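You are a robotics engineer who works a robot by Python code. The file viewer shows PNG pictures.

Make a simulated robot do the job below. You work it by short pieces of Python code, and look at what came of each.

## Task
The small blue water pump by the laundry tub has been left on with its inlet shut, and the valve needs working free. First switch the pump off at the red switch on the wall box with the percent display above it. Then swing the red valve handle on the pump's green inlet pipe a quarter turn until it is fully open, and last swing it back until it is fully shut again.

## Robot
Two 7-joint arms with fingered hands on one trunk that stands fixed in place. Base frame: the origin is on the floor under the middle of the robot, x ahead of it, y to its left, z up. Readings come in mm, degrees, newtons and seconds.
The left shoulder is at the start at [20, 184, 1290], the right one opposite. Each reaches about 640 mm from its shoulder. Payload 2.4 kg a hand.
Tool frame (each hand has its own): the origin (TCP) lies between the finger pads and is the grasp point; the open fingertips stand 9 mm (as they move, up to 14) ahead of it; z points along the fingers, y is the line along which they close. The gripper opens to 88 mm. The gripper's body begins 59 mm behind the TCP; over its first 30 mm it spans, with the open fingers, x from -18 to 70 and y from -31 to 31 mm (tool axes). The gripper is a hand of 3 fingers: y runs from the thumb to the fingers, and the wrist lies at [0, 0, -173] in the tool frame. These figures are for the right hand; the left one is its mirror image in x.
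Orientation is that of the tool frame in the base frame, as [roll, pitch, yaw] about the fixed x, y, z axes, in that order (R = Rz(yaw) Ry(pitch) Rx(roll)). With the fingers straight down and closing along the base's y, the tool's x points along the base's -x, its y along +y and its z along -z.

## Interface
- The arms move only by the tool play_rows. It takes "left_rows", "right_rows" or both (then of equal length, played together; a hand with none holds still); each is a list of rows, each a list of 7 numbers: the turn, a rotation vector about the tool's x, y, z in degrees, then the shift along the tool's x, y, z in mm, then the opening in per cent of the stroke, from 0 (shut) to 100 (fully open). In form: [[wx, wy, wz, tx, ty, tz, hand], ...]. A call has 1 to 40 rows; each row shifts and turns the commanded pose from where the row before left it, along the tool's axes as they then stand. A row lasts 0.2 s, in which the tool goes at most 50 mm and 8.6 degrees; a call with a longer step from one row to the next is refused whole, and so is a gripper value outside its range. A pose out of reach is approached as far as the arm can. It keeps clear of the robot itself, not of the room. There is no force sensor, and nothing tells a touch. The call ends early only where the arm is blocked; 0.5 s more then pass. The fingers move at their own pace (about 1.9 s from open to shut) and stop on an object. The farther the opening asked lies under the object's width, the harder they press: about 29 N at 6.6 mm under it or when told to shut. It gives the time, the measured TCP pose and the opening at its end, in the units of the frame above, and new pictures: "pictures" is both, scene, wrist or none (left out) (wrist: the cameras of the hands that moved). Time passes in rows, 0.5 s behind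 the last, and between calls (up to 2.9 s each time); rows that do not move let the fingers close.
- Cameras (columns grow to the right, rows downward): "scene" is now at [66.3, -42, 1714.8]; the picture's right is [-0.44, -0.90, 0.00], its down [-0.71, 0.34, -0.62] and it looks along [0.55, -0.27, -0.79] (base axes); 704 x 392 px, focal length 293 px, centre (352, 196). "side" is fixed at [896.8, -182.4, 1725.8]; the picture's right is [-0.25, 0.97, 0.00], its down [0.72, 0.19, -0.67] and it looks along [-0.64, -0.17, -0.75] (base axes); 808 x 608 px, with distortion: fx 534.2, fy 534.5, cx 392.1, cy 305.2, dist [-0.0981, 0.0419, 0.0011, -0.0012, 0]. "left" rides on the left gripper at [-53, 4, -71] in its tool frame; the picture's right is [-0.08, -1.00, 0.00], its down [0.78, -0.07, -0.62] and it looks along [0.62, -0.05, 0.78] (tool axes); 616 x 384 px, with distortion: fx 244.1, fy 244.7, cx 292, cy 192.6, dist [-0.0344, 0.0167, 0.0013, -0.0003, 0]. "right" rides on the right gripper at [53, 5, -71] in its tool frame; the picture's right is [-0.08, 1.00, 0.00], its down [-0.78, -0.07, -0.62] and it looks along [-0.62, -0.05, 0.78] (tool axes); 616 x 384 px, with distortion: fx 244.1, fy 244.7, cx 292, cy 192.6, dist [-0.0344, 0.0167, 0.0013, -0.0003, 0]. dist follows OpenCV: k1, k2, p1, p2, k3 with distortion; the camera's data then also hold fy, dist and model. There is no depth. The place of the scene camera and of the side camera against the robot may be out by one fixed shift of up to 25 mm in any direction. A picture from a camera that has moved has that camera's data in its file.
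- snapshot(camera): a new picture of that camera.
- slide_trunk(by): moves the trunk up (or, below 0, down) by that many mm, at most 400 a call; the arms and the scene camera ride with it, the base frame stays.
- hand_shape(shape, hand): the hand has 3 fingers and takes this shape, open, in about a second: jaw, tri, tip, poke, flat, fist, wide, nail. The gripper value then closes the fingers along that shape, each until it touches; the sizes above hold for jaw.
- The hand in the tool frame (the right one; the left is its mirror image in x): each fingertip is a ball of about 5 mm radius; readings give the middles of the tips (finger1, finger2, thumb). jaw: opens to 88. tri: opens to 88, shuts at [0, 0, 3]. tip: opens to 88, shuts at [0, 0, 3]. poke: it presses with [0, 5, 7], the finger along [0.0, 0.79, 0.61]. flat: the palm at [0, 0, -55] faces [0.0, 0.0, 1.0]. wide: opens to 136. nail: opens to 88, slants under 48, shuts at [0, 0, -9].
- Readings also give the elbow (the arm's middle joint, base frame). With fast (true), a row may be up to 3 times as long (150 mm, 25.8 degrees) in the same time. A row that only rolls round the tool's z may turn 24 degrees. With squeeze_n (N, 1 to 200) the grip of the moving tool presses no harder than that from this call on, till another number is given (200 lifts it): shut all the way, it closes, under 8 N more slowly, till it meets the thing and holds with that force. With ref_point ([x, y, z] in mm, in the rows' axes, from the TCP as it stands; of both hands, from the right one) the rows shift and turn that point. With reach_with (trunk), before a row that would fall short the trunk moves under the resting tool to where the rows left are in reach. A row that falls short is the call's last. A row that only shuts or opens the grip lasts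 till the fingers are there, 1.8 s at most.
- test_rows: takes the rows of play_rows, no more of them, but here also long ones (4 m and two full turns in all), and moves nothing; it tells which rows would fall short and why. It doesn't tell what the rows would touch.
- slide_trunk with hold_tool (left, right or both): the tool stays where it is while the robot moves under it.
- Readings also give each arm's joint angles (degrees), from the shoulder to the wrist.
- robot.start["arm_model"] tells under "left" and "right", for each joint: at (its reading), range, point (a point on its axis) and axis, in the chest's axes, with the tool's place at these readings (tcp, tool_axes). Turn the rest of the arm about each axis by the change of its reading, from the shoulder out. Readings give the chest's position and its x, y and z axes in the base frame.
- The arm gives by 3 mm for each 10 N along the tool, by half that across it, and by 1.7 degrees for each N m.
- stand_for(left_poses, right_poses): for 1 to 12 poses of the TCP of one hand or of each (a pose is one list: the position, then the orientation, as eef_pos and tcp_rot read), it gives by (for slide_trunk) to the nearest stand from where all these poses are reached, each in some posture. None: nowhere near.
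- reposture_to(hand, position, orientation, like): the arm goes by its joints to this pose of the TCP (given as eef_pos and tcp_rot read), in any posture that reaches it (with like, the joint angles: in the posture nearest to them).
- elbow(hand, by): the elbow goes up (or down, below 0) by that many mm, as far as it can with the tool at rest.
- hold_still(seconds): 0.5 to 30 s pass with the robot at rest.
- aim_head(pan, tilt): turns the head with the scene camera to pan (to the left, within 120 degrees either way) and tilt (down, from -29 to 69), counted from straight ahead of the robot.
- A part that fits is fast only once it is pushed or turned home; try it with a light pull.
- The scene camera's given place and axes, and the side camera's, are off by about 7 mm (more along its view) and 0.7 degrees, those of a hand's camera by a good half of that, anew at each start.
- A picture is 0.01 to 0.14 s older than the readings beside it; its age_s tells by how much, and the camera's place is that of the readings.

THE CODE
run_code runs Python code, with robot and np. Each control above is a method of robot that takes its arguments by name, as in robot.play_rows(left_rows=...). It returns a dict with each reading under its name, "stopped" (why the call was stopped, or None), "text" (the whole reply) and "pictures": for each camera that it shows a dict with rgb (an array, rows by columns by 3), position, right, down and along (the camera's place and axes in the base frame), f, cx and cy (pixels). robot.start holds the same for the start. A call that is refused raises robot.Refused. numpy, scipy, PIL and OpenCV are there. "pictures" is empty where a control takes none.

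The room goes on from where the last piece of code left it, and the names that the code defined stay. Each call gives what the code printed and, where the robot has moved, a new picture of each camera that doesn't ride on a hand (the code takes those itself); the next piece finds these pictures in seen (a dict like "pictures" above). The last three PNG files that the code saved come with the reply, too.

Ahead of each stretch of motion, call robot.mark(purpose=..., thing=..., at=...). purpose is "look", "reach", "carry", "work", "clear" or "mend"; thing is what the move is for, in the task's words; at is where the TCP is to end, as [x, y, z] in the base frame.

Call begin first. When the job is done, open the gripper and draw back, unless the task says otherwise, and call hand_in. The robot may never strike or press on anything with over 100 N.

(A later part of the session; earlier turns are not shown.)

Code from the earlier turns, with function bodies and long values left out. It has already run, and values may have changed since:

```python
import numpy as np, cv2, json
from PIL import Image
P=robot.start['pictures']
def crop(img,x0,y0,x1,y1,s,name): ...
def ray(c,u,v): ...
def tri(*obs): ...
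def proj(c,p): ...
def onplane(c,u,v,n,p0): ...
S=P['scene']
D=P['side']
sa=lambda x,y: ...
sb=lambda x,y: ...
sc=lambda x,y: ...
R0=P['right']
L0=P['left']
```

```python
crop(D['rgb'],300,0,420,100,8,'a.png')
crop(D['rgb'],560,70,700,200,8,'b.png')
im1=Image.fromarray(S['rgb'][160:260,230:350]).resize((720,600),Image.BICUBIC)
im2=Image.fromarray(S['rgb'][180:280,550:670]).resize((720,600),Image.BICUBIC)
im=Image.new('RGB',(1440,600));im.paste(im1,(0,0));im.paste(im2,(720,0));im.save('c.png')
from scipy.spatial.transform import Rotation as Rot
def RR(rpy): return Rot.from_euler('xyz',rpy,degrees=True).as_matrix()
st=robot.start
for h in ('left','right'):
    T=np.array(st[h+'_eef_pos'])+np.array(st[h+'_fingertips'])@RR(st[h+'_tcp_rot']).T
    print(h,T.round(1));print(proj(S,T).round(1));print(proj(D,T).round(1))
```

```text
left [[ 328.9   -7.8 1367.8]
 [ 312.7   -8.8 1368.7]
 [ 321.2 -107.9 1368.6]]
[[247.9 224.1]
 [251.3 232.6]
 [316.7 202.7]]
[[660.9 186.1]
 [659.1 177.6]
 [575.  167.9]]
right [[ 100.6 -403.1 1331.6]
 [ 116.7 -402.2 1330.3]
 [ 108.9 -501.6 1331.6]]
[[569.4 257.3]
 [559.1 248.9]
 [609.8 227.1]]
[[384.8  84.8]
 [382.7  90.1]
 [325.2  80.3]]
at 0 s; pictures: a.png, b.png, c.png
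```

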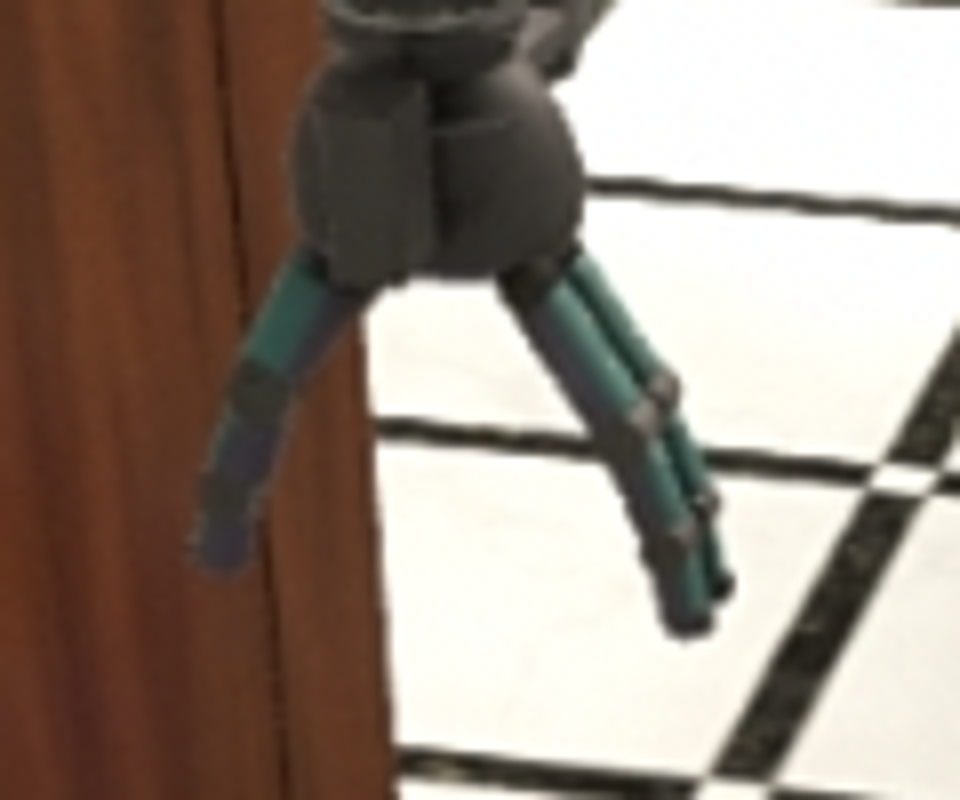

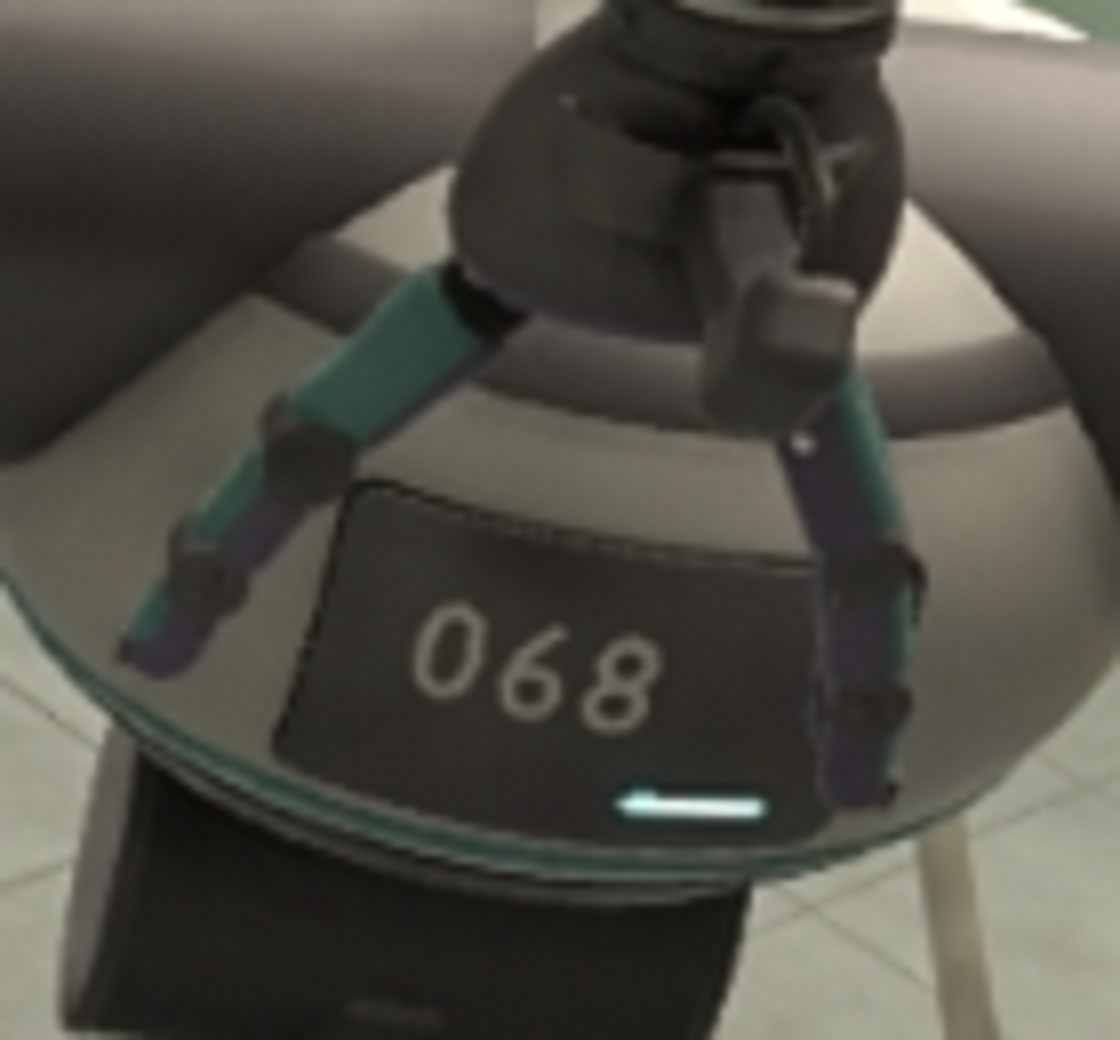

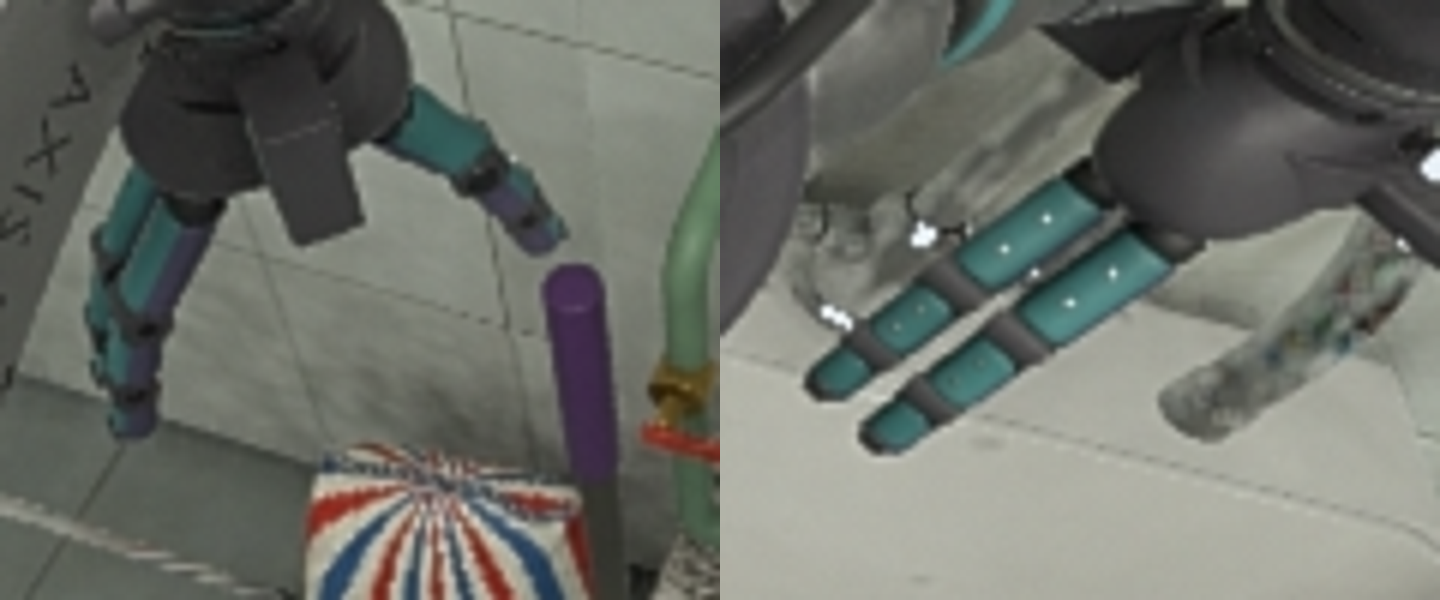

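```python
from scipy.optimize import least_squares
def adj(c,dp,dr):
    c2=dict(c);M=Rot.from_rotvec(np.radians(dr)).as_matrix()
    c2['position']=np.array(c['position'])+dp
    for k in('right','down','along'):c2[k]=M@np.array(c[k])
    return c2
TL=np.array(st['left_eef_pos'])+np.array(st['left_fingertips'])@RR(st['left_tcp_rot']).T
TR=np.array(st['right_eef_pos'])+np.array(st['right_fingertips'])@RR(st['right_tcp_rot']).T
known=[('D',TR[2],327.75,69),('D',TR[1],386,76.9),('D',TR[0],389,72.5),('D',TL[2],580,151),('D',TL[0],667.3,167.5),
('S',TL[2],320,199.2),('S',TL[1],252.2,230),('S',TR[0],577,252.5),('S',TR[1],568,243.7)]
s10=lambda x,y:('S',395+x/10,75+y/10); s12=lambda x,y:('S',315+x/12,195+y/12); s4=lambda x,y:('S',290+x/4,60+y/4)
r8=lambda x,y:('R',180+x/8,230+y/8); r5=lambda x,y:('R',240+x/5,50+y/5); r2=lambda x,y:('R',x/2,y/2); l2=lambda x,y:('L',x/2,y/2)
d5=lambda x,y:('D',240+x/5,410+y/5); d10=lambda x,y:('D',360+x/10,485+y/10); d14=lambda x,y:('D',150+x/14,270+y/14)
pts={
'led':[s10(687,720),r8(416,352),d14(478,745)],
'dTL':[s10(170,428),r8(886,785)],'dTR':[s10(556,503),r8(558,660)],'dBR':[s10(512,640),r8(582,479)],'dBL':[s10(143,560),r8(889,609)],
'swTL':[s10(722,552),r8(418,588),d14(405,360)],'swTR':[s10(797,563),r8(335,562),d14(352,228)],
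'swBL':[s10(685,637),r8(437,462),d14(458,592)],
'htip':[s12(508,513),d10(287,157),r5(565,671)],'hroot':[s12(268,447),d10(500,530),r5(636,722)],
'cable':[s4(432,762),d5(458,316),r5(330,513)],
'tbFR':[s4(457,812),d5(500,210),r5(330,420)],'tbFL':[s4(373,790),d5(586,368),r5(415,498)],'tbBR':[s4(471,742),d5(343,290),r5(260,503)],
'moptop':[s12(127,158),('D',491.5,366)],
'bend':[s4(355,545),d5(160,700),r5(320,835)],
'drain':[('S',530.5,334),('D',292,312),r2(391,4),l2(908,271)],
'estop':[('D',562.5,438),l2(507,166)],
'pipewall':[s4(283,418),r5(387,1033)],
'knob':[('D',196,333),r2(370,322)],
}
cams0={'S':S,'D':D,'R':R0,'L':L0}
names=list(pts)
X0=np.array([tri(*[(cams0[c],u,v) for c,u,v in pts[n]])[0] for n in names])
def mk(x):
    sh=x[24:27];C={}
    for i,k in enumerate('SDRL'):
        C[k]=adj(cams0[k],x[6*i:6*i+3]+(sh if k in 'SD' else 0),x[6*i+3:6*i+6])
    return C
def res(x):
    C=mk(x);X=x[27:].reshape(-1,3);r=[]
    for c,p,u,v in known:r+=list((proj(C[c],p)[0]-[u,v])/1.0)
    for n,p in zip(names,X):
        for c,u,v in pts[n]:r+=list((proj(C[c],p)[0]-[u,v])/(1.5 if n in('drain','knob','estop') else 0.6))
    for i,k in enumerate('SDRL'):
        f=1 if k in 'SD' else .55
        r+=list(x[6*i:6*i+3]/(5*f))+list(x[6*i+3:6*i+6]/(.45*f))
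    r+=list(x[24:27]/13)
    return np.array(r)
sol=least_squares(res,np.r_[np.zeros(27),X0.ravel()],loss='soft_l1')
print(sol.x[:27].round(2),sol.cost)
C0=mk(sol.x);X=dict(zip(names,sol.x[27:].reshape(-1,3)))
n_=np.array([1,-1,0])/2**.5;u_=np.array([1,1,0])/2**.5
for n in names: print(n,X[n].round(1),'n,u',round(X[n]@n_,1),round(X[n]@u_,1),[ (c,(proj(C0[c],X[n])[0]-[u,v]).round(1).tolist()) for c,u,v in pts[n]])
def t0(*o): return tri(*[(C0[c],u,v) for c,u,v in o])
print('tub FL',t0(('D',422,258),l2(776,345)))
print('tub FR',t0(('D',325,151),l2(776,345)))
print('tub BL',t0(('D',234,341),l2(1188,103),r2(432,308)))
print('spout',t0(('D',221,172),r2(70,97),('S',550+(1195-720)/6,180+410/6)))
```

```text
[ -1.58   0.69   0.21   0.47   0.24  -0.47   2.83  -0.42  -1.49  -0.47
  -0.35   0.06   0.48   0.33   0.54  -0.51   0.07   0.     0.41   0.59
   0.19   0.1   -0.05  -0.     7.52   1.81 -10.68] 23.689663154966528
led [ 501.6 -615.4 1108. ] n,u 789.8 -80.5 [('S', [0.1, -0.3]), ('R', [0.0, -0.1]), ('D', [0.1, 0.0])]
dTL [ 617.1 -498.8 1173.1] n,u 789.1 83.6 [('S', [0.1, -0.1]), ('R', [0.1, -0.1])]
dTR [ 539.2 -575.  1173.7] n,u 787.8 -25.3 [('S', [-0.1, 0.1]), ('R', [-0.1, 0.1])]
dBR [ 539.  -575.2 1124.5] n,u 787.9 -25.6 [('S', [0.0, -0.1]), ('R', [0.0, -0.1])]
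dBL [ 618.1 -498.8 1123.5] n,u 789.8 84.4 [('S', [-0.0, 0.0]), ('R', [-0.0, 0.0])]
swTL [ 501.9 -601.8 1173.2] n,u 780.5 -70.6 [('S', [-0.4, 0.3]), ('R', [0.0, 0.0]), ('D', [-0.2, -0.2])]
swTR [ 487.4 -616.8 1173.8] n,u 780.7 -91.5 [('S', [0.0, 0.6]), ('R', [0.8, -0.0]), ('D', [-0.6, -0.2])]
swBL [ 504.7 -605.1 1139.3] n,u 784.8 -71.0 [('S', [-0.0, 0.3]), ('R', [-0.3, 0.3]), ('D', [0.2, 0.1])]
htip [ 550.2 -290.8  752.6] n,u 594.7 183.4 [('S', [-0.4, -0.4]), ('D', [-0.1, -0.1]), ('R', [0.0, -0.4])]
hroot [ 604.5 -237.1  747.2] n,u 595.1 259.8 [('S', [0.3, 0.1]), ('D', [0.1, 0.1]), ('R', [0.0, 0.1])]
cable [ 481.8 -437.3  640.6] n,u 649.9 31.4 [('S', [-0.9, -0.2]), ('D', [-0.7, -0.2]), ('R', [0.6, -0.6])]
tbFR [ 424.  -437.1  625.6] n,u 608.9 -9.2 [('S', [0.1, 1.0]), ('D', [0.2, 0.0]), ('R', [-0.4, 1.1])]
tbFL [ 484.6 -378.5  626.7] n,u 610.3 75.0 [('S', [0.5, -0.2]), ('D', [0.3, 0.1]), ('R', [-0.1, 0.0])]
tbBR [ 480.  -489.4  632.2] n,u 685.5 -6.6 [('S', [0.3, 1.0]), ('D', [0.1, 0.1]), ('R', [-0.1, 0.9])]
moptop [ 472.7 -162.1 1119.1] n,u 448.9 219.6 [('S', [-0.1, 0.0]), ('D', [-0.0, -0.0])]
bend [ 688.  -463.   753.2] n,u 813.9 159.1 [('S', [0.3, -1.8]), ('D', [0.5, 0.1]), ('R', [-0.5, -0.2])]
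drain [  26.6 -716.3  571. ] n,u 525.3 -487.7 [('S', [-2.4, -3.5]), ('D', [0.5, 0.1]), ('R', [-0.7, -2.4]), ('L', [0.4, -0.1])]
estop [ 80.   99.9 302.7] n,u -14.1 127.2 [('D', [-0.8, -0.2]), ('L', [-1.6, -0.2])]
pipewall [ 776.4 -421.7  867.2] n,u 847.2 250.8 [('S', [0.0, -0.0]), ('R', [0.0, -0.0])]
knob [ 356.3 -752.9  865.7] n,u 784.3 -280.4 [('D', [-0.4, -0.2]), ('R', [0.5, -0.3])]
tub FL (array([  21.6, -353.2,  865.9]), [4.3, 4.3])
tub FR (array([ 194.6, -350.5, 1183.6]), [143.4, 143.4])
tub BL (array([ 348.9, -672.3,  864.9]), [6.9, 9.8, 4.9])
spout (array([  74.3, -781.9, 1061. ]), [3.9, 5.9, 2.1])
at 0 s; pictures: none, as the robot has not moved
```

```python
z_=np.array([0,0,1.])
def W(n,u,z): return n*n_+u*u_+z*z_
def nuz(p): p=np.array(p);return np.array([p@n_,p@u_,p@z_]).round(1)
def frame(zdir,xhint):
    z=np.array(zdir,float);z/=np.linalg.norm(z);x=np.array(xhint,float);x-=z*(x@z);x/=np.linalg.norm(x)
    return np.stack([x,np.cross(z,x),z],1)
def rpy(R): return Rot.from_matrix(R).as_euler('xyz',degrees=True)
def pose(p,R): return [float(a) for a in list(p)+list(rpy(R))]
sh=np.array([20.7,-184,1167])
tgt=W(780.5,-81,1167)
d=(tgt-sh)/np.linalg.norm(tgt-sh);print(np.linalg.norm(tgt-sh),nuz(d*100))
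for xh,nm in((-u_,'cam right'),(z_,'cam up'),(-z_,'cam down')):
  Rs=frame(d,xh)
  for back in (15,9,5,2,-2):
    r=robot.stand_for(right_poses=[pose(tgt-back*d,Rs)])
    print(nm,back,r.get('by'),r['text'][:200].replace('\n',' | '))
# obstacles
Sc,Dc,Rc,Lc=[C0[k] for k in 'SDRL']
for n in (500,600,700,847):
    print('heater left edge at n',n,nuz(onplane(Sc,565,45,n_,n*n_)),nuz(onplane(Sc,580,108,n_,n*n_)))
for u in (-300,-400,-500):
    print('heater side view u',u,[nuz(onplane(Dc,a,b,u_,u*u_)) for a,b in((245,45),(225,72),(70,110))])
print('bucket',onplane(Sc,263,341,z_,[0,0,280]),onplane(Dc,590,600,z_,[0,0,280]))
```

```text
636.6890493313442 [99.9  5.4  0. ]
cam right 15 None by: None
cam right 9 None by: None
cam right 5 None by: None
cam right 2 None by: None
cam right -2 None by: None
code7:16: UserWarning: Gimbal lock detected. Setting third angle to zero since it is not possible to uniquely determine all angles.
  r=robot.stand_for(right_poses=[pose(tgt-back*d,Rs)])
cam up 15 None by: None
cam up 9 None by: None
cam up 5 None by: None
cam up 2 None by: None
cam up -2 None by: None
cam down 15 None by: None
cam down 9 None by: None
cam down 5 None by: None
cam down 2 None by: None
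cam down -2 None by: None
heater left edge at n 500 [ 500.  -103.7 1534.6] [ 500.  -162.2 1458.5]
heater left edge at n 600 [ 600.  -133.9 1494.2] [ 600.  -206.2 1400.1]
heater left edge at n 700 [ 700.  -164.  1453.9] [ 700.  -250.3 1341.7]
heater left edge at n 847 [ 847.  -208.3 1394.6] [ 847.  -315.  1255.8]
heater side view u -300 [array([ 554.5, -300. , 1390.4]), array([ 593.4, -300. , 1358.1]), array([ 818.4, -300. , 1363. ])]
heater side view u -400 [array([ 528.1, -400. , 1350.7]), array([ 571.7, -400. , 1314.4]), array([ 824.4, -400. , 1319.9])]
heater side view u -500 [array([ 501.7, -500. , 1310.9]), array([ 550.1, -500. , 1270.7]), array([ 830.4, -500. , 1276.8])]
bucket [506.39204144 196.07771667 280.        ] [499.23131223 202.26028747 280.        ]
at 0 s; pictures: scene, side
```

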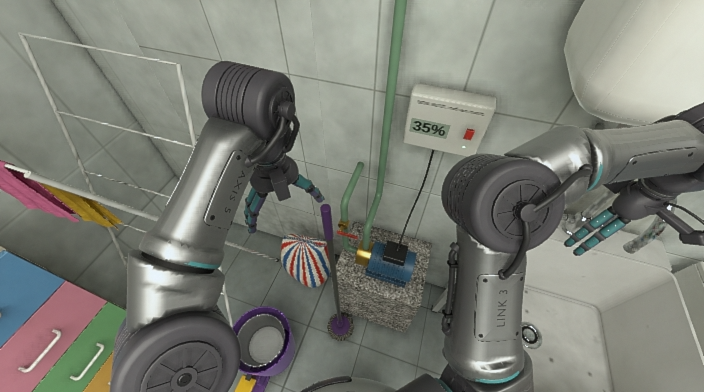

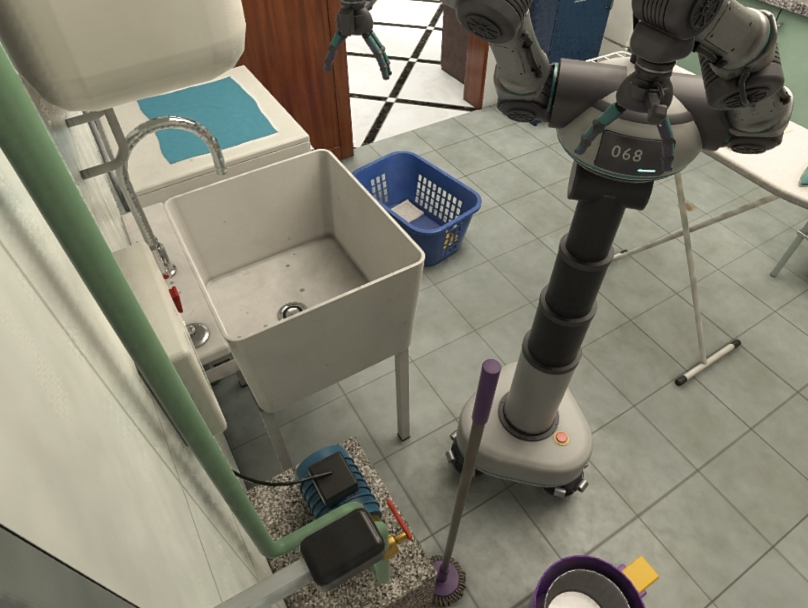

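```python
import warnings;warnings.filterwarnings('ignore')
for xh,nm in((-u_,'cam right'),(z_,'cam up')):
  Rs=frame(d,xh)
  for back in (100,60,45,35,25,20):
    r=robot.stand_for(right_poses=[pose(tgt-back*d,Rs)])
    print(nm,back,r['text'][:200].replace('\n',' | '))
def row(p0,R0_,p1,R1,g):
    return [float(a) for a in list(np.degrees(Rot.from_matrix(R0_.T@R1).as_rotvec()))+list(R0_.T@(np.array(p1)-p0))+[g]]
p0=np.array(st['right_eef_pos']);Rr0=RR(st['right_tcp_rot'])
Rs=frame(d,-u_)
up=np.array([0,0,123.])
ps=[tgt+up-b*d for b in (100,60,40,30,20,15,10,5,2,-2,-6)]
rows=[row(p0,Rr0,ps[0],Rs,100)]+[row(a,Rs,b,Rs,100) for a,b in zip(ps[:-1],ps[1:])]
r=robot.test_rows(right_rows=rows);print(r['text']);print(r.keys())
```

```text
cam right 100 by: -100.0
cam right 60 by: -100.0
cam right 45 by: -100.0
cam right 35 by: -100.0
cam right 25 by: -100.0
cam right 20 by: None
cam up 100 by: -100.0
cam up 60 by: -100.0
cam up 45 by: -100.0
cam up 35 by: -100.0
cam up 25 by: -100.0
cam up 20 by: None
right hand would fall short: row 10, 11 (row 10: the arm is stretched; short by 3.0 mm and 0.0 degrees; no clear posture reaches the last pose from here; with reach_with the robot looks for a place from which the rows are in reach)
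right fingertips at the last pose, as now bent (base frame): [[497.0, -622.0, 1242.0], [507.0, -610.0, 1242.0], [501.0, -615.0, 1341.0]]
dict_keys(['stopped', 'text', 'right hand would fall short', 'right fingertips at the last pose, as now bent (base frame)', 'pictures'])
at 0 s; pictures: scene, side
```

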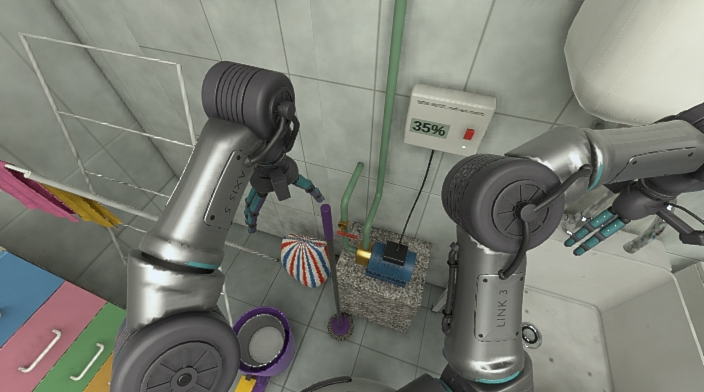

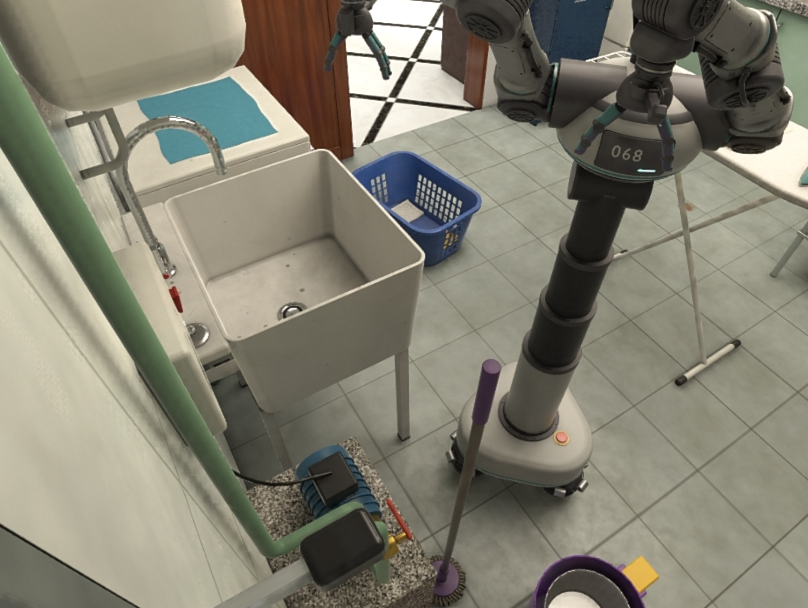

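```python
from scipy.spatial.transform import Slerp
def path_rows(p0,R0_,fn,g=100,vmax=42,wmax=7.5,ease=True,nmin=2):
    # fn(s)->(p,R), s in 0..1 ; eased, within the row limits
    for N in range(nmin,41):
        t=np.arange(N+1)/N
        if ease:
            a=min(0.25,2.0/N);v=np.minimum(1,np.minimum((t[:-1]+.5/N)/a,(1-t[:-1]-.5/N)/a));s=np.r_[0,np.cumsum(v)]/v.sum()
        else:s=t
        P_=[(np.array(p0,float),R0_)]+[fn(min(1,x)) for x in s[1:]]
        gs=[g(min(1,x)) if callable(g) else g for x in s[1:]]
        rows=[row(a[0],a[1],b[0],b[1],gg) for a,b,gg in zip(P_[:-1],P_[1:],gs)]
        A=np.array(rows)
        if np.linalg.norm(A[:,:3],axis=1).max()<=wmax and np.linalg.norm(A[:,3:6],axis=1).max()<=vmax: return rows
    raise Exception('too long')
def lin(p0,R0_,p1,R1):
    sl=Slerp([0,1],Rot.from_matrix([R0_,R1]));p0=np.array(p0,float);p1=np.array(p1,float)
    return lambda s:(p0+(p1-p0)*s,sl(s).as_matrix())
def cur(r): return np.array(r['right_eef_pos']),RR(r['right_tcp_rot'])
def show(r):
    p,R=cur(r)
    print('stopped',r['stopped'],'t',r['t'],'tcp',p,'nuz',nuz(p),'z',nuz(R[:,2]*100),'x',nuz(R[:,0]*100))
    for k in('right_finger_gap','right_shape','right_fingertips','right_joint angles','chest position','left_eef_pos'):print(' ',k,r[k])
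    print('  elbow nuz',nuz(r['right_elbow']))
robot.mark(purpose='reach',thing='red switch on the wall box',at=[float(a) for a in tgt-85*d])
r=robot.slide_trunk(by=-123);show(r)
r=robot.hand_shape(shape='poke',hand='right');show(r)
p,R=cur(r)
rows=path_rows(p,R,lin(p,R,tgt-85*d,Rs))
t=robot.test_rows(right_rows=rows);print(len(rows),t['text'])
if 'fall short' not in t['text'] or 'no row' in t['text']:
    r=robot.play_rows(right_rows=rows,pictures='wrist');show(r)
    R1=r['pictures']['right'];r1=r
    Image.fromarray(R1['rgb']).resize((1232,768),Image.BICUBIC).save('a.png')
```

```text
stopped None t 2.1 tcp [ 108.5 -452.  1211.9] nuz [ 396.3 -242.9 1211.9] z [  -0.    0. -100.] x [-70.7 -70.7   0. ]
  right_finger_gap 88.0
  right_shape jaw
  right_fingertips [[8.3, 48.7, 2.9], [-7.8, 49.6, 4.2], [0.0, -49.8, 2.9]]
  right_joint angles [140.3, 7.1, -106.7, 92.5, -140.2, 93.4, -18.9]
  chest position [0.7, 0.4, 1168.4]
  left_eef_pos [320.1, -56.8, 1248.4]
  elbow nuz [ 286.8  -52.6 1352.4]
stopped None t 3.7 tcp [ 108.6 -452.3 1211.4] nuz [ 396.6 -243.  1211.4] z [  -0.    0. -100.] x [-70.7 -70.7   0. ]
  right_finger_gap 0.1
  right_shape poke
  right_fingertips [[7.5, 6.4, -20.6], [-8.5, 5.8, -19.7], [-0.6, 4.1, 2.2]]
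  right_joint angles [140.2, 7.1, -106.6, 92.6, -140.1, 93.3, -18.9]
  chest position [0.6, 0.1, 1168.4]
  left_eef_pos [319.8, -57.5, 1249.2]
  elbow nuz [ 286.8  -52.6 1352.4]
16 every row is in reach
right fingertips at the last pose, as now bent (base frame): [[411.0, -545.0, 1162.0], [422.0, -533.0, 1162.0], [433.0, -553.0, 1165.0]]
stopped None t 7.4 tcp [ 433.1 -552.5 1167.5] nuz [ 696.9  -84.4 1167.5] z [99.9  5.4  0. ] x [  5.4 -99.9   0.5]
  right_finger_gap 0.1
  right_shape poke
  right_fingertips [[8.1, 7.0, -22.0], [-8.1, 7.7, -22.7], [-0.3, 0.4, 3.1]]
  right_joint angles [93.6, 2.1, -85.8, 83.1, 0.0, 43.2, -95.8]
  chest position [0.8, 0.2, 1168.4]
  left_eef_pos [320.0, -57.5, 1249.1]
  elbow nuz [ 337.5   26.2 1180.8]
at 7 s; pictures: scene, side, a.png
```

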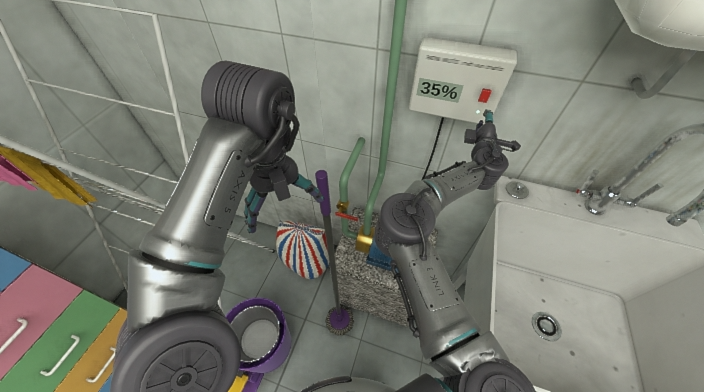

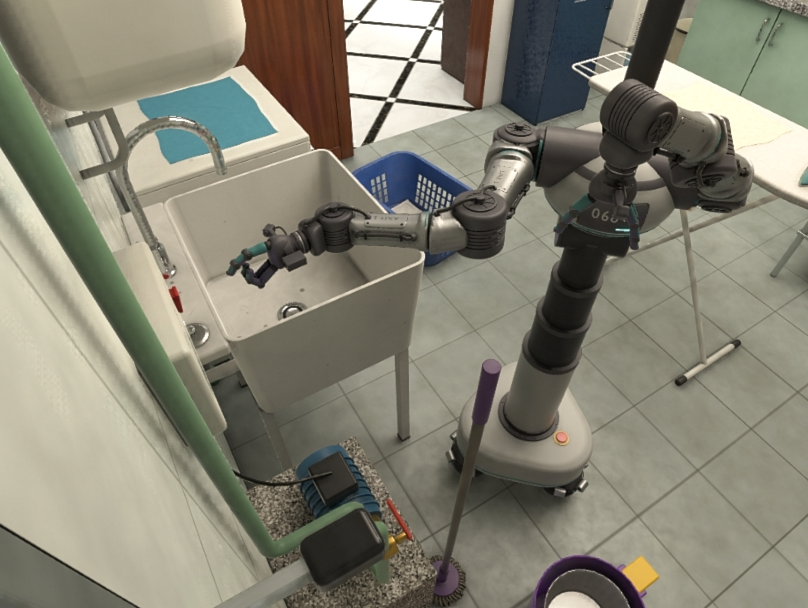

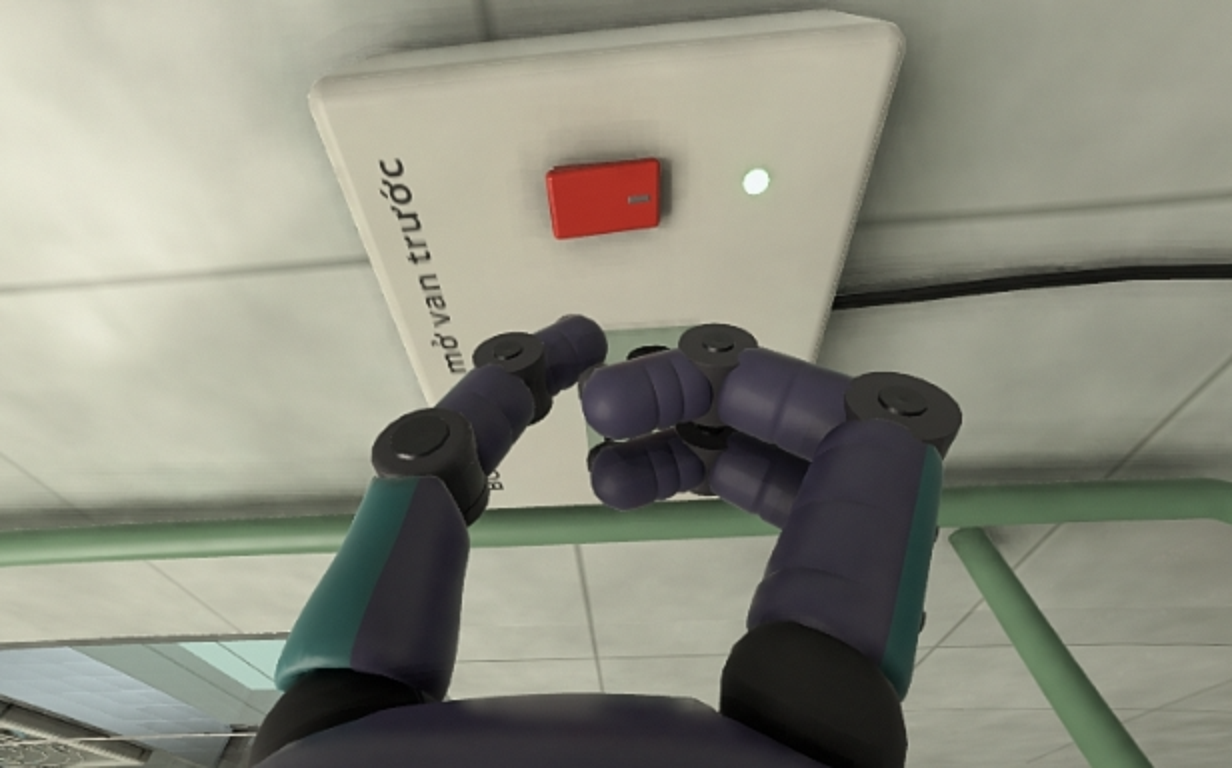

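```python
S1=seen['scene'];D1=seen['side']
crop(R1['rgb'],260,60,400,130,10,'a.png')
crop(R1['rgb'],230,140,380,270,8,'b.png')
crop(S1['rgb'],405,30,535,170,8,'c.png')
p,R=cur(r1);T1=p+np.array(r1['right_fingertips'])@R.T
print(proj(R1,T1),proj(R1,[X[k] for k in('swTL','swTR','swBL','led')]))
print(proj(Dc,T1))
```

```text
[[312.697482   208.67461914]
 [316.77418104 248.18217232]
 [291.58871119 181.60867151]] [[283.57538236 121.71506206]
 [279.09669903  89.78276475]
 [333.88779685 114.51296539]
 [380.94746656  94.0865036 ]]
[[245.65473566 264.99005619]
 [250.44814836 271.49671162]
 [231.13113941 271.84373628]]
at 7 s; pictures: a.png, b.png, c.png
```

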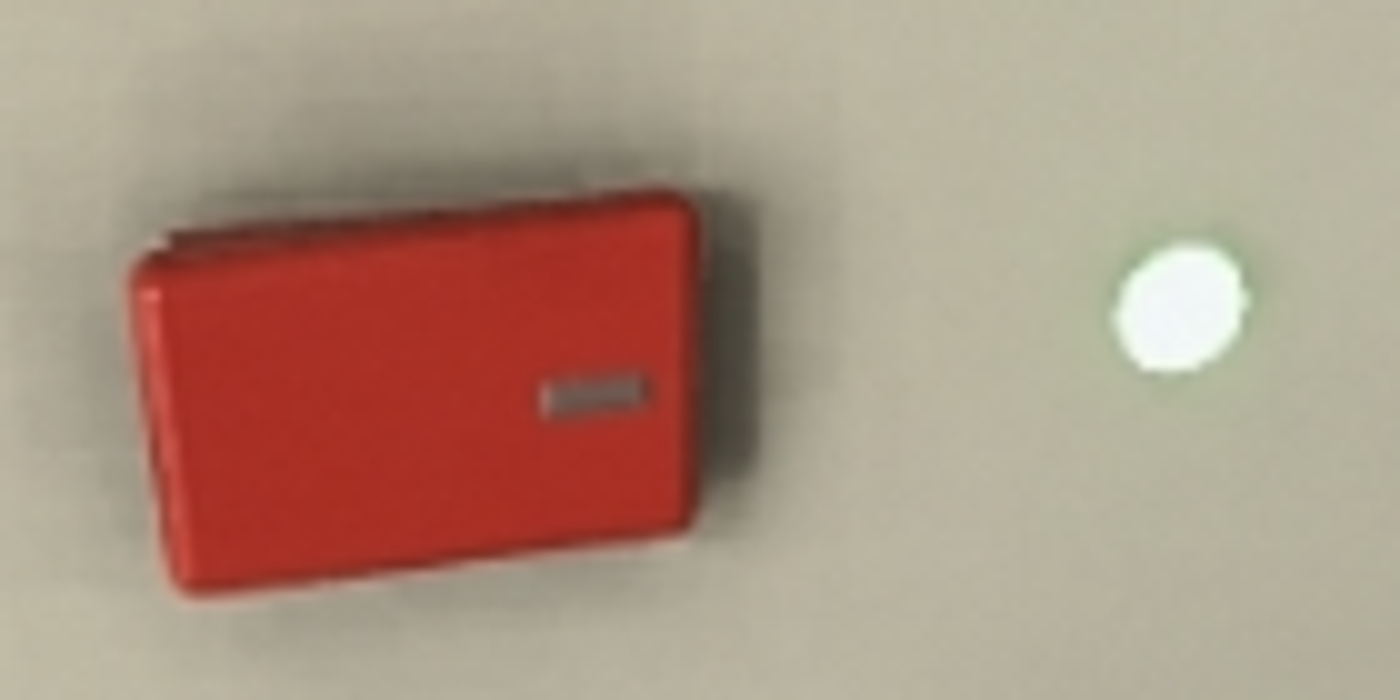

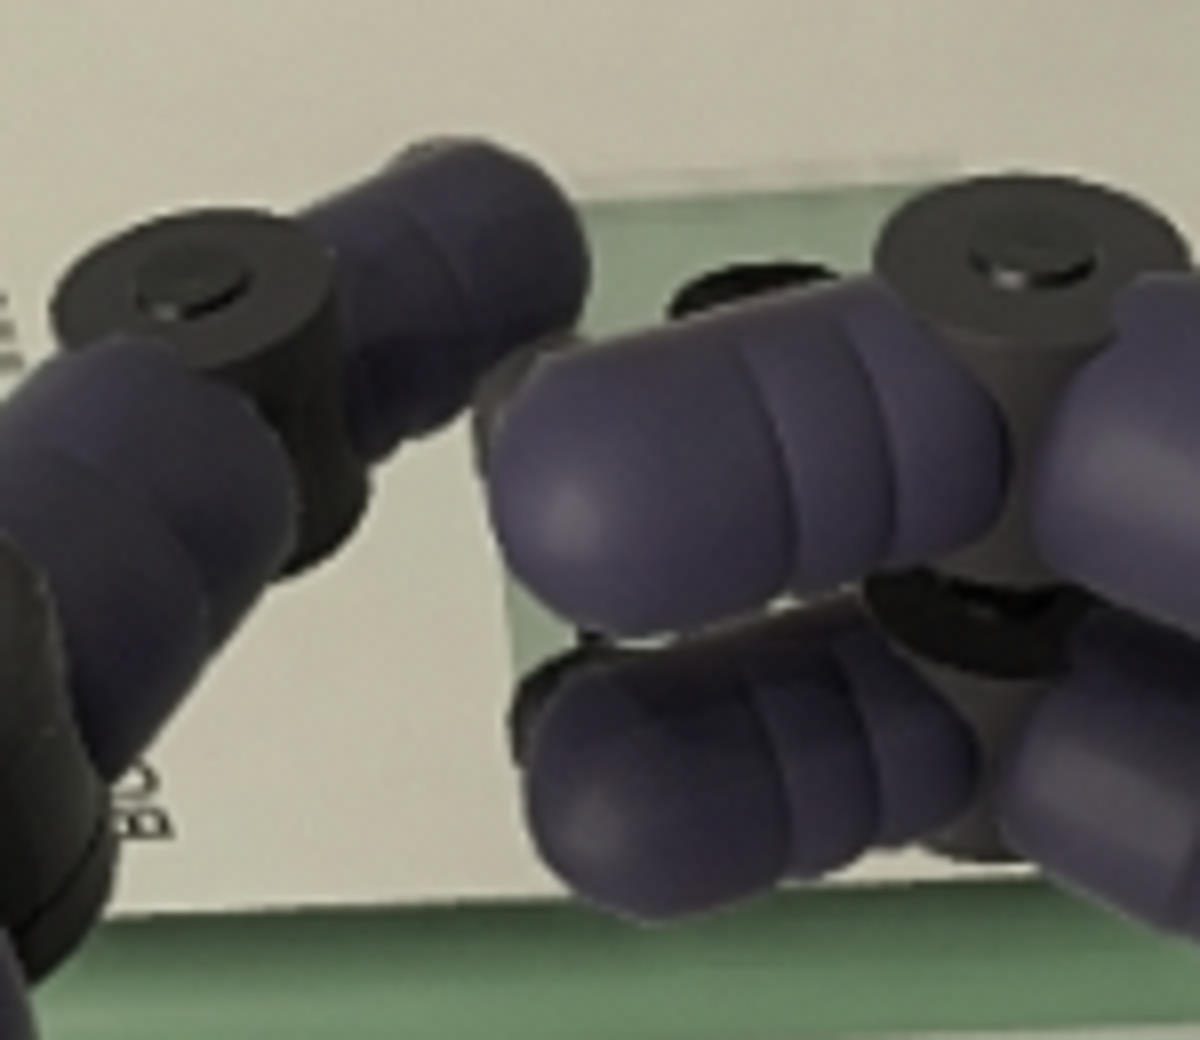

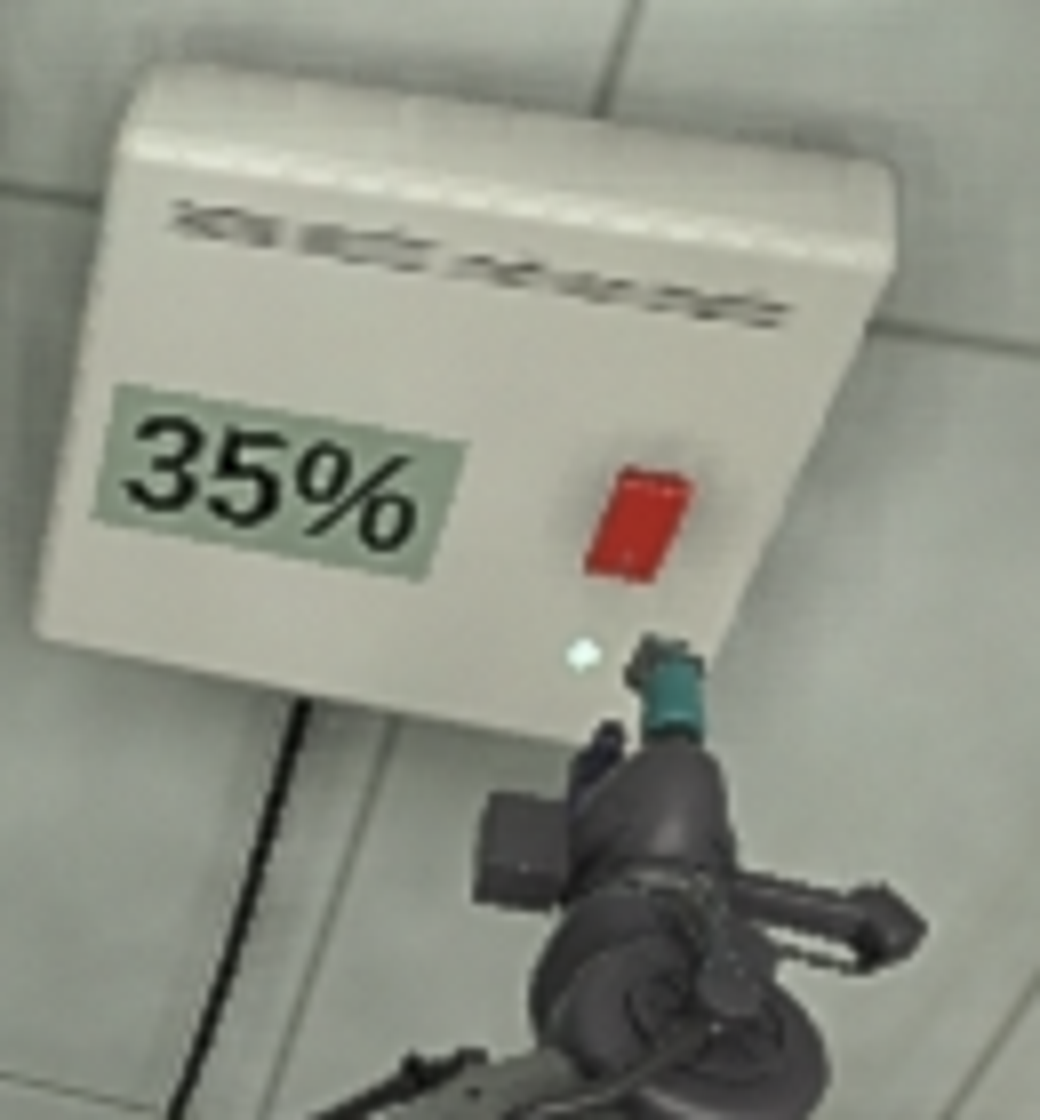

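```python
def adjl(c,dp,dr,sh=0):
    B=np.stack([c['right'],c['down'],c['along']],1);B2=B@Rot.from_rotvec(np.radians(dr)).as_matrix()
    c2=dict(c);c2['position']=np.array(c['position'])+B@dp+sh
    c2['right'],c2['down'],c2['along']=B2.T
    return c2
cams={'S':S,'D':D,'R':R0,'L':L0,'S1':S1,'R1':R1}
q10=lambda x,y:('R1',260+x/10,60+y/10); t8=lambda x,y:('S1',405+x/8,30+y/8)
known+=[('R1',T1[2],290,171.9),('R1',T1[0],308,202),('R1',T1[1],311,239.4),('D',T1[2],231.5,272)]
pts['led']+=[q10(1182,308),t8(583,654)]
pts['swTL']+=[q10(185,595),t8(618,477)];pts['swTR']+=[q10(138,268),t8(692,487)];pts['swBL']+=[q10(692,530),t8(587,573)]
pts['swBR']=[q10(692,200),t8(652,582),r8(367,442),s10(757,650)]
pts['dTL']+=[t8(116,383)];pts['dTR']+=[t8(470,443)];pts['dBR']+=[t8(426,581)];pts['dBL']+=[t8(92,518)]
pts['pipewall']+=[('R1',482,269)]
def mkx(x,c,k):
    i='SDRL'.index(k[0]);return adjl(c,x[6*i:6*i+3],x[6*i+3:6*i+6],x[24:27] if k[0] in 'SD' else 0)
def solve():
    global names,XS,X,C
    names=list(pts)
    X0=np.array([tri(*[(cams[c],u,v) for c,u,v in pts[n]])[0] for n in names])
    def res(x):
        C={k:mkx(x,c,k) for k,c in cams.items()};Xx=x[27:].reshape(-1,3);r=[]
        for c,p,u,v in known:
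            dist=np.linalg.norm(p-C[c]['position']);sg=np.hypot(0.8,C[c]['f']*0.9/dist)
            r+=list((proj(C[c],p)[0]-[u,v])/sg)
        for n,p in zip(names,Xx):
            for c,u,v in pts[n]:
                dist=np.linalg.norm(p-C[c]['position']);sg=np.hypot(1.5 if n in('drain','knob','estop','pipewall','bend') else 0.6,C[c]['f']*0.6/dist)
                r+=list((proj(C[c],p)[0]-[u,v])/sg)
        for i,k in enumerate('SDRL'):
            f=1 if k in 'SD' else .55
            r+=list(x[6*i:6*i+3]/(5*f))+list(x[6*i+3:6*i+6]/(.45*f))
        r+=list(x[24:27]/13)
        return np.array(r)
    sol=least_squares(res,np.r_[np.zeros(27),X0.ravel()],loss='soft_l1')
    XS=sol.x[:27];C={k:mkx(XS,c,k) for k,c in cams.items()};X=dict(zip(names,sol.x[27:].reshape(-1,3)))
    print(XS.round(2),sol.cost)
    for n in names: print(n,nuz(X[n]),[(c,(proj(C[c],X[n])[0]-[u,v]).round(1).tolist()) for c,u,v in pts[n]])
    print([(c,(proj(C[c],p)[0]-[u,v]).round(1).tolist()) for c,p,u,v in known])
solve()
```

```text
[ -0.2    2.16  -0.79  -0.22  -0.02   0.55  -1.57   2.35  -1.12  -0.31
  -0.43   0.43   1.95   2.74   0.3   -0.05  -0.5   -0.23  -0.48  -0.35
  -0.51   0.08  -0.06  -0.06   6.52   1.4  -10.4 ] 25.062465088049812
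led [ 789.7  -79.8 1109.8] [('S', [0.1, -0.2]), ('R', [-0.1, -0.4]), ('D', [0.1, 0.2]), ('R1', [-0.2, 0.1]), ('S1', [0.0, -0.0])]
dTL [ 789.5   84.5 1175. ] [('S', [-0.0, -0.2]), ('R', [0.1, -0.2]), ('S1', [0.1, -0.1])]
dTR [ 787.2  -24.8 1176.2] [('S', [-0.0, 0.1]), ('R', [-0.0, 0.0]), ('S1', [-0.0, -0.0])]
dBR [ 787.3  -25.  1127.1] [('S', [0.1, -0.1]), ('R', [0.1, -0.1]), ('S1', [-0.0, -0.0])]
dBL [ 789.5   84.5 1126.2] [('S', [0.1, -0.0]), ('R', [-0.0, 0.0]), ('S1', [-0.1, 0.0])]
swTL [ 780.2  -69.4 1176.2] [('S', [-0.4, 0.0]), ('R', [0.1, 0.4]), ('D', [-0.2, -0.4]), ('R1', [0.3, -0.0]), ('S1', [0.1, 0.5])]
swTR [ 780.7  -90.5 1176.7] [('S', [0.1, 0.3]), ('R', [0.6, 0.3]), ('D', [-0.8, -0.4]), ('R1', [0.2, 0.1]), ('S1', [0.0, 0.5])]
swBL [ 784.2  -69.8 1142.1] [('S', [-0.1, 0.2]), ('R', [-0.2, 0.5]), ('D', [0.4, -0.0]), ('R1', [0.2, -0.5]), ('S1', [-0.5, -0.2])]
htip [596.1 184.2 755.9] [('S', [-0.3, -0.6]), ('D', [-0.0, -0.1]), ('R', [-0.0, -0.5])]
hroot [596.6 260.3 750.4] [('S', [0.4, -0.1]), ('D', [0.2, 0.1]), ('R', [0.0, -0.0])]
cable [651.1  32.5 644.1] [('S', [-0.8, -0.2]), ('D', [-0.7, -0.2]), ('R', [0.5, -0.6])]
tbFR [610.2  -7.8 629.3] [('S', [0.1, 0.9]), ('D', [0.2, 0.0]), ('R', [-0.4, 1.1])]
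tbFL [611.6  76.2 630.2] [('S', [0.5, -0.2]), ('D', [0.4, 0.1]), ('R', [-0.1, 0.0])]
tbBR [686.6  -5.2 636.1] [('S', [0.3, 0.9]), ('D', [0.1, 0.1]), ('R', [-0.1, 0.9])]
moptop [ 449.6  219.7 1120.1] [('S', [0.0, -0.0]), ('D', [0.0, 0.0])]
bend [814.5 159.3 755.7] [('S', [0.5, -1.6]), ('D', [0.6, 0.2]), ('R', [-0.5, -0.5])]
drain [ 525.8 -485.1  573.6] [('S', [-2.3, -3.1]), ('D', [0.7, 0.1]), ('R', [-0.7, -2.5]), ('L', [0.4, -0.2])]
estop [-15.2 126.9 297. ] [('D', [-0.8, -0.2]), ('L', [-1.7, -0.2])]
pipewall [846.3 250.7 872.3] [('S', [0.2, -0.1]), ('R', [0.3, 0.1]), ('R1', [0.1, -0.1])]
knob [ 784.2 -278.7  868.7] [('D', [-0.4, -0.2]), ('R', [0.5, -0.2])]
swBR [ 785.3  -90.2 1142.4] [('R1', [-0.0, 0.4]), ('S1', [-0.1, -0.1]), ('R', [-0.5, -0.3]), ('S', [0.2, 0.1])]
[('D', [0.5, -0.3]), ('D', [0.0, 0.8]), ('D', [-0.9, -0.0]), ('D', [0.3, -0.1]), ('D', [-0.1, 0.7]), ('S', [-1.1, -0.3]), ('S', [0.1, 0.0]), ('S', [1.7, -0.1]), ('S', [-0.2, 0.1]), ('R1', [-1.4, 2.2]), ('R1', [-0.2, -3.4]), ('R1', [1.6, 0.2]), ('D', [-0.2, 0.4])]
at 7 s; pictures: none, as the robot has not moved
```

```python
p,R=cur(r1)
pp=W(778.3,-80,1170.8)
robot.mark(purpose='work',thing='red switch on the wall box',at=[float(a) for a in pp])
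wp=[pp-b*d for b in (68,44,24,13,8,5,2.5,0,0)]
wp[0]=wp[0]+(p-(pp-81.5*d))*0.6;wp[1]=wp[1]+(p-(pp-81.5*d))*0.25
rows=[row(p,R,wp[0],Rs,100)]+[row(a,Rs,b,Rs,100) for a,b in zip(wp[:-1],wp[1:])]
t=robot.test_rows(right_rows=rows);print(t['text'])
r=robot.play_rows(right_rows=rows,pictures='wrist');show(r)
Image.fromarray(r['pictures']['right']['rgb']).resize((1232,768),Image.BICUBIC).save('a.png')
```

```text
every row is in reach
right fingertips at the last pose, as now bent (base frame): [[471.0, -598.0, 1164.0], [481.0, -586.0, 1164.0], [494.0, -608.0, 1171.0]]
stopped None t 9.3 tcp [ 489.9 -606.2 1173.6] nuz [ 775.1  -82.2 1173.6] z [99.9  5.2 -0.2] x [  5.2 -99.9  -0.5]
  right_finger_gap 0.1
  right_shape poke
  right_fingertips [[8.1, 7.0, -22.0], [-8.1, 7.7, -22.7], [0.2, 1.8, 1.0]]
  right_joint angles [92.3, 29.5, -84.5, 25.6, -2.9, 13.1, -93.7]
  chest position [-2.6, 0.1, 1166.8]
  left_eef_pos [319.0, -55.4, 1249.8]
  elbow nuz [ 380.4  -76.6 1173.8]
at 9 s; pictures: scene, side, a.png
```

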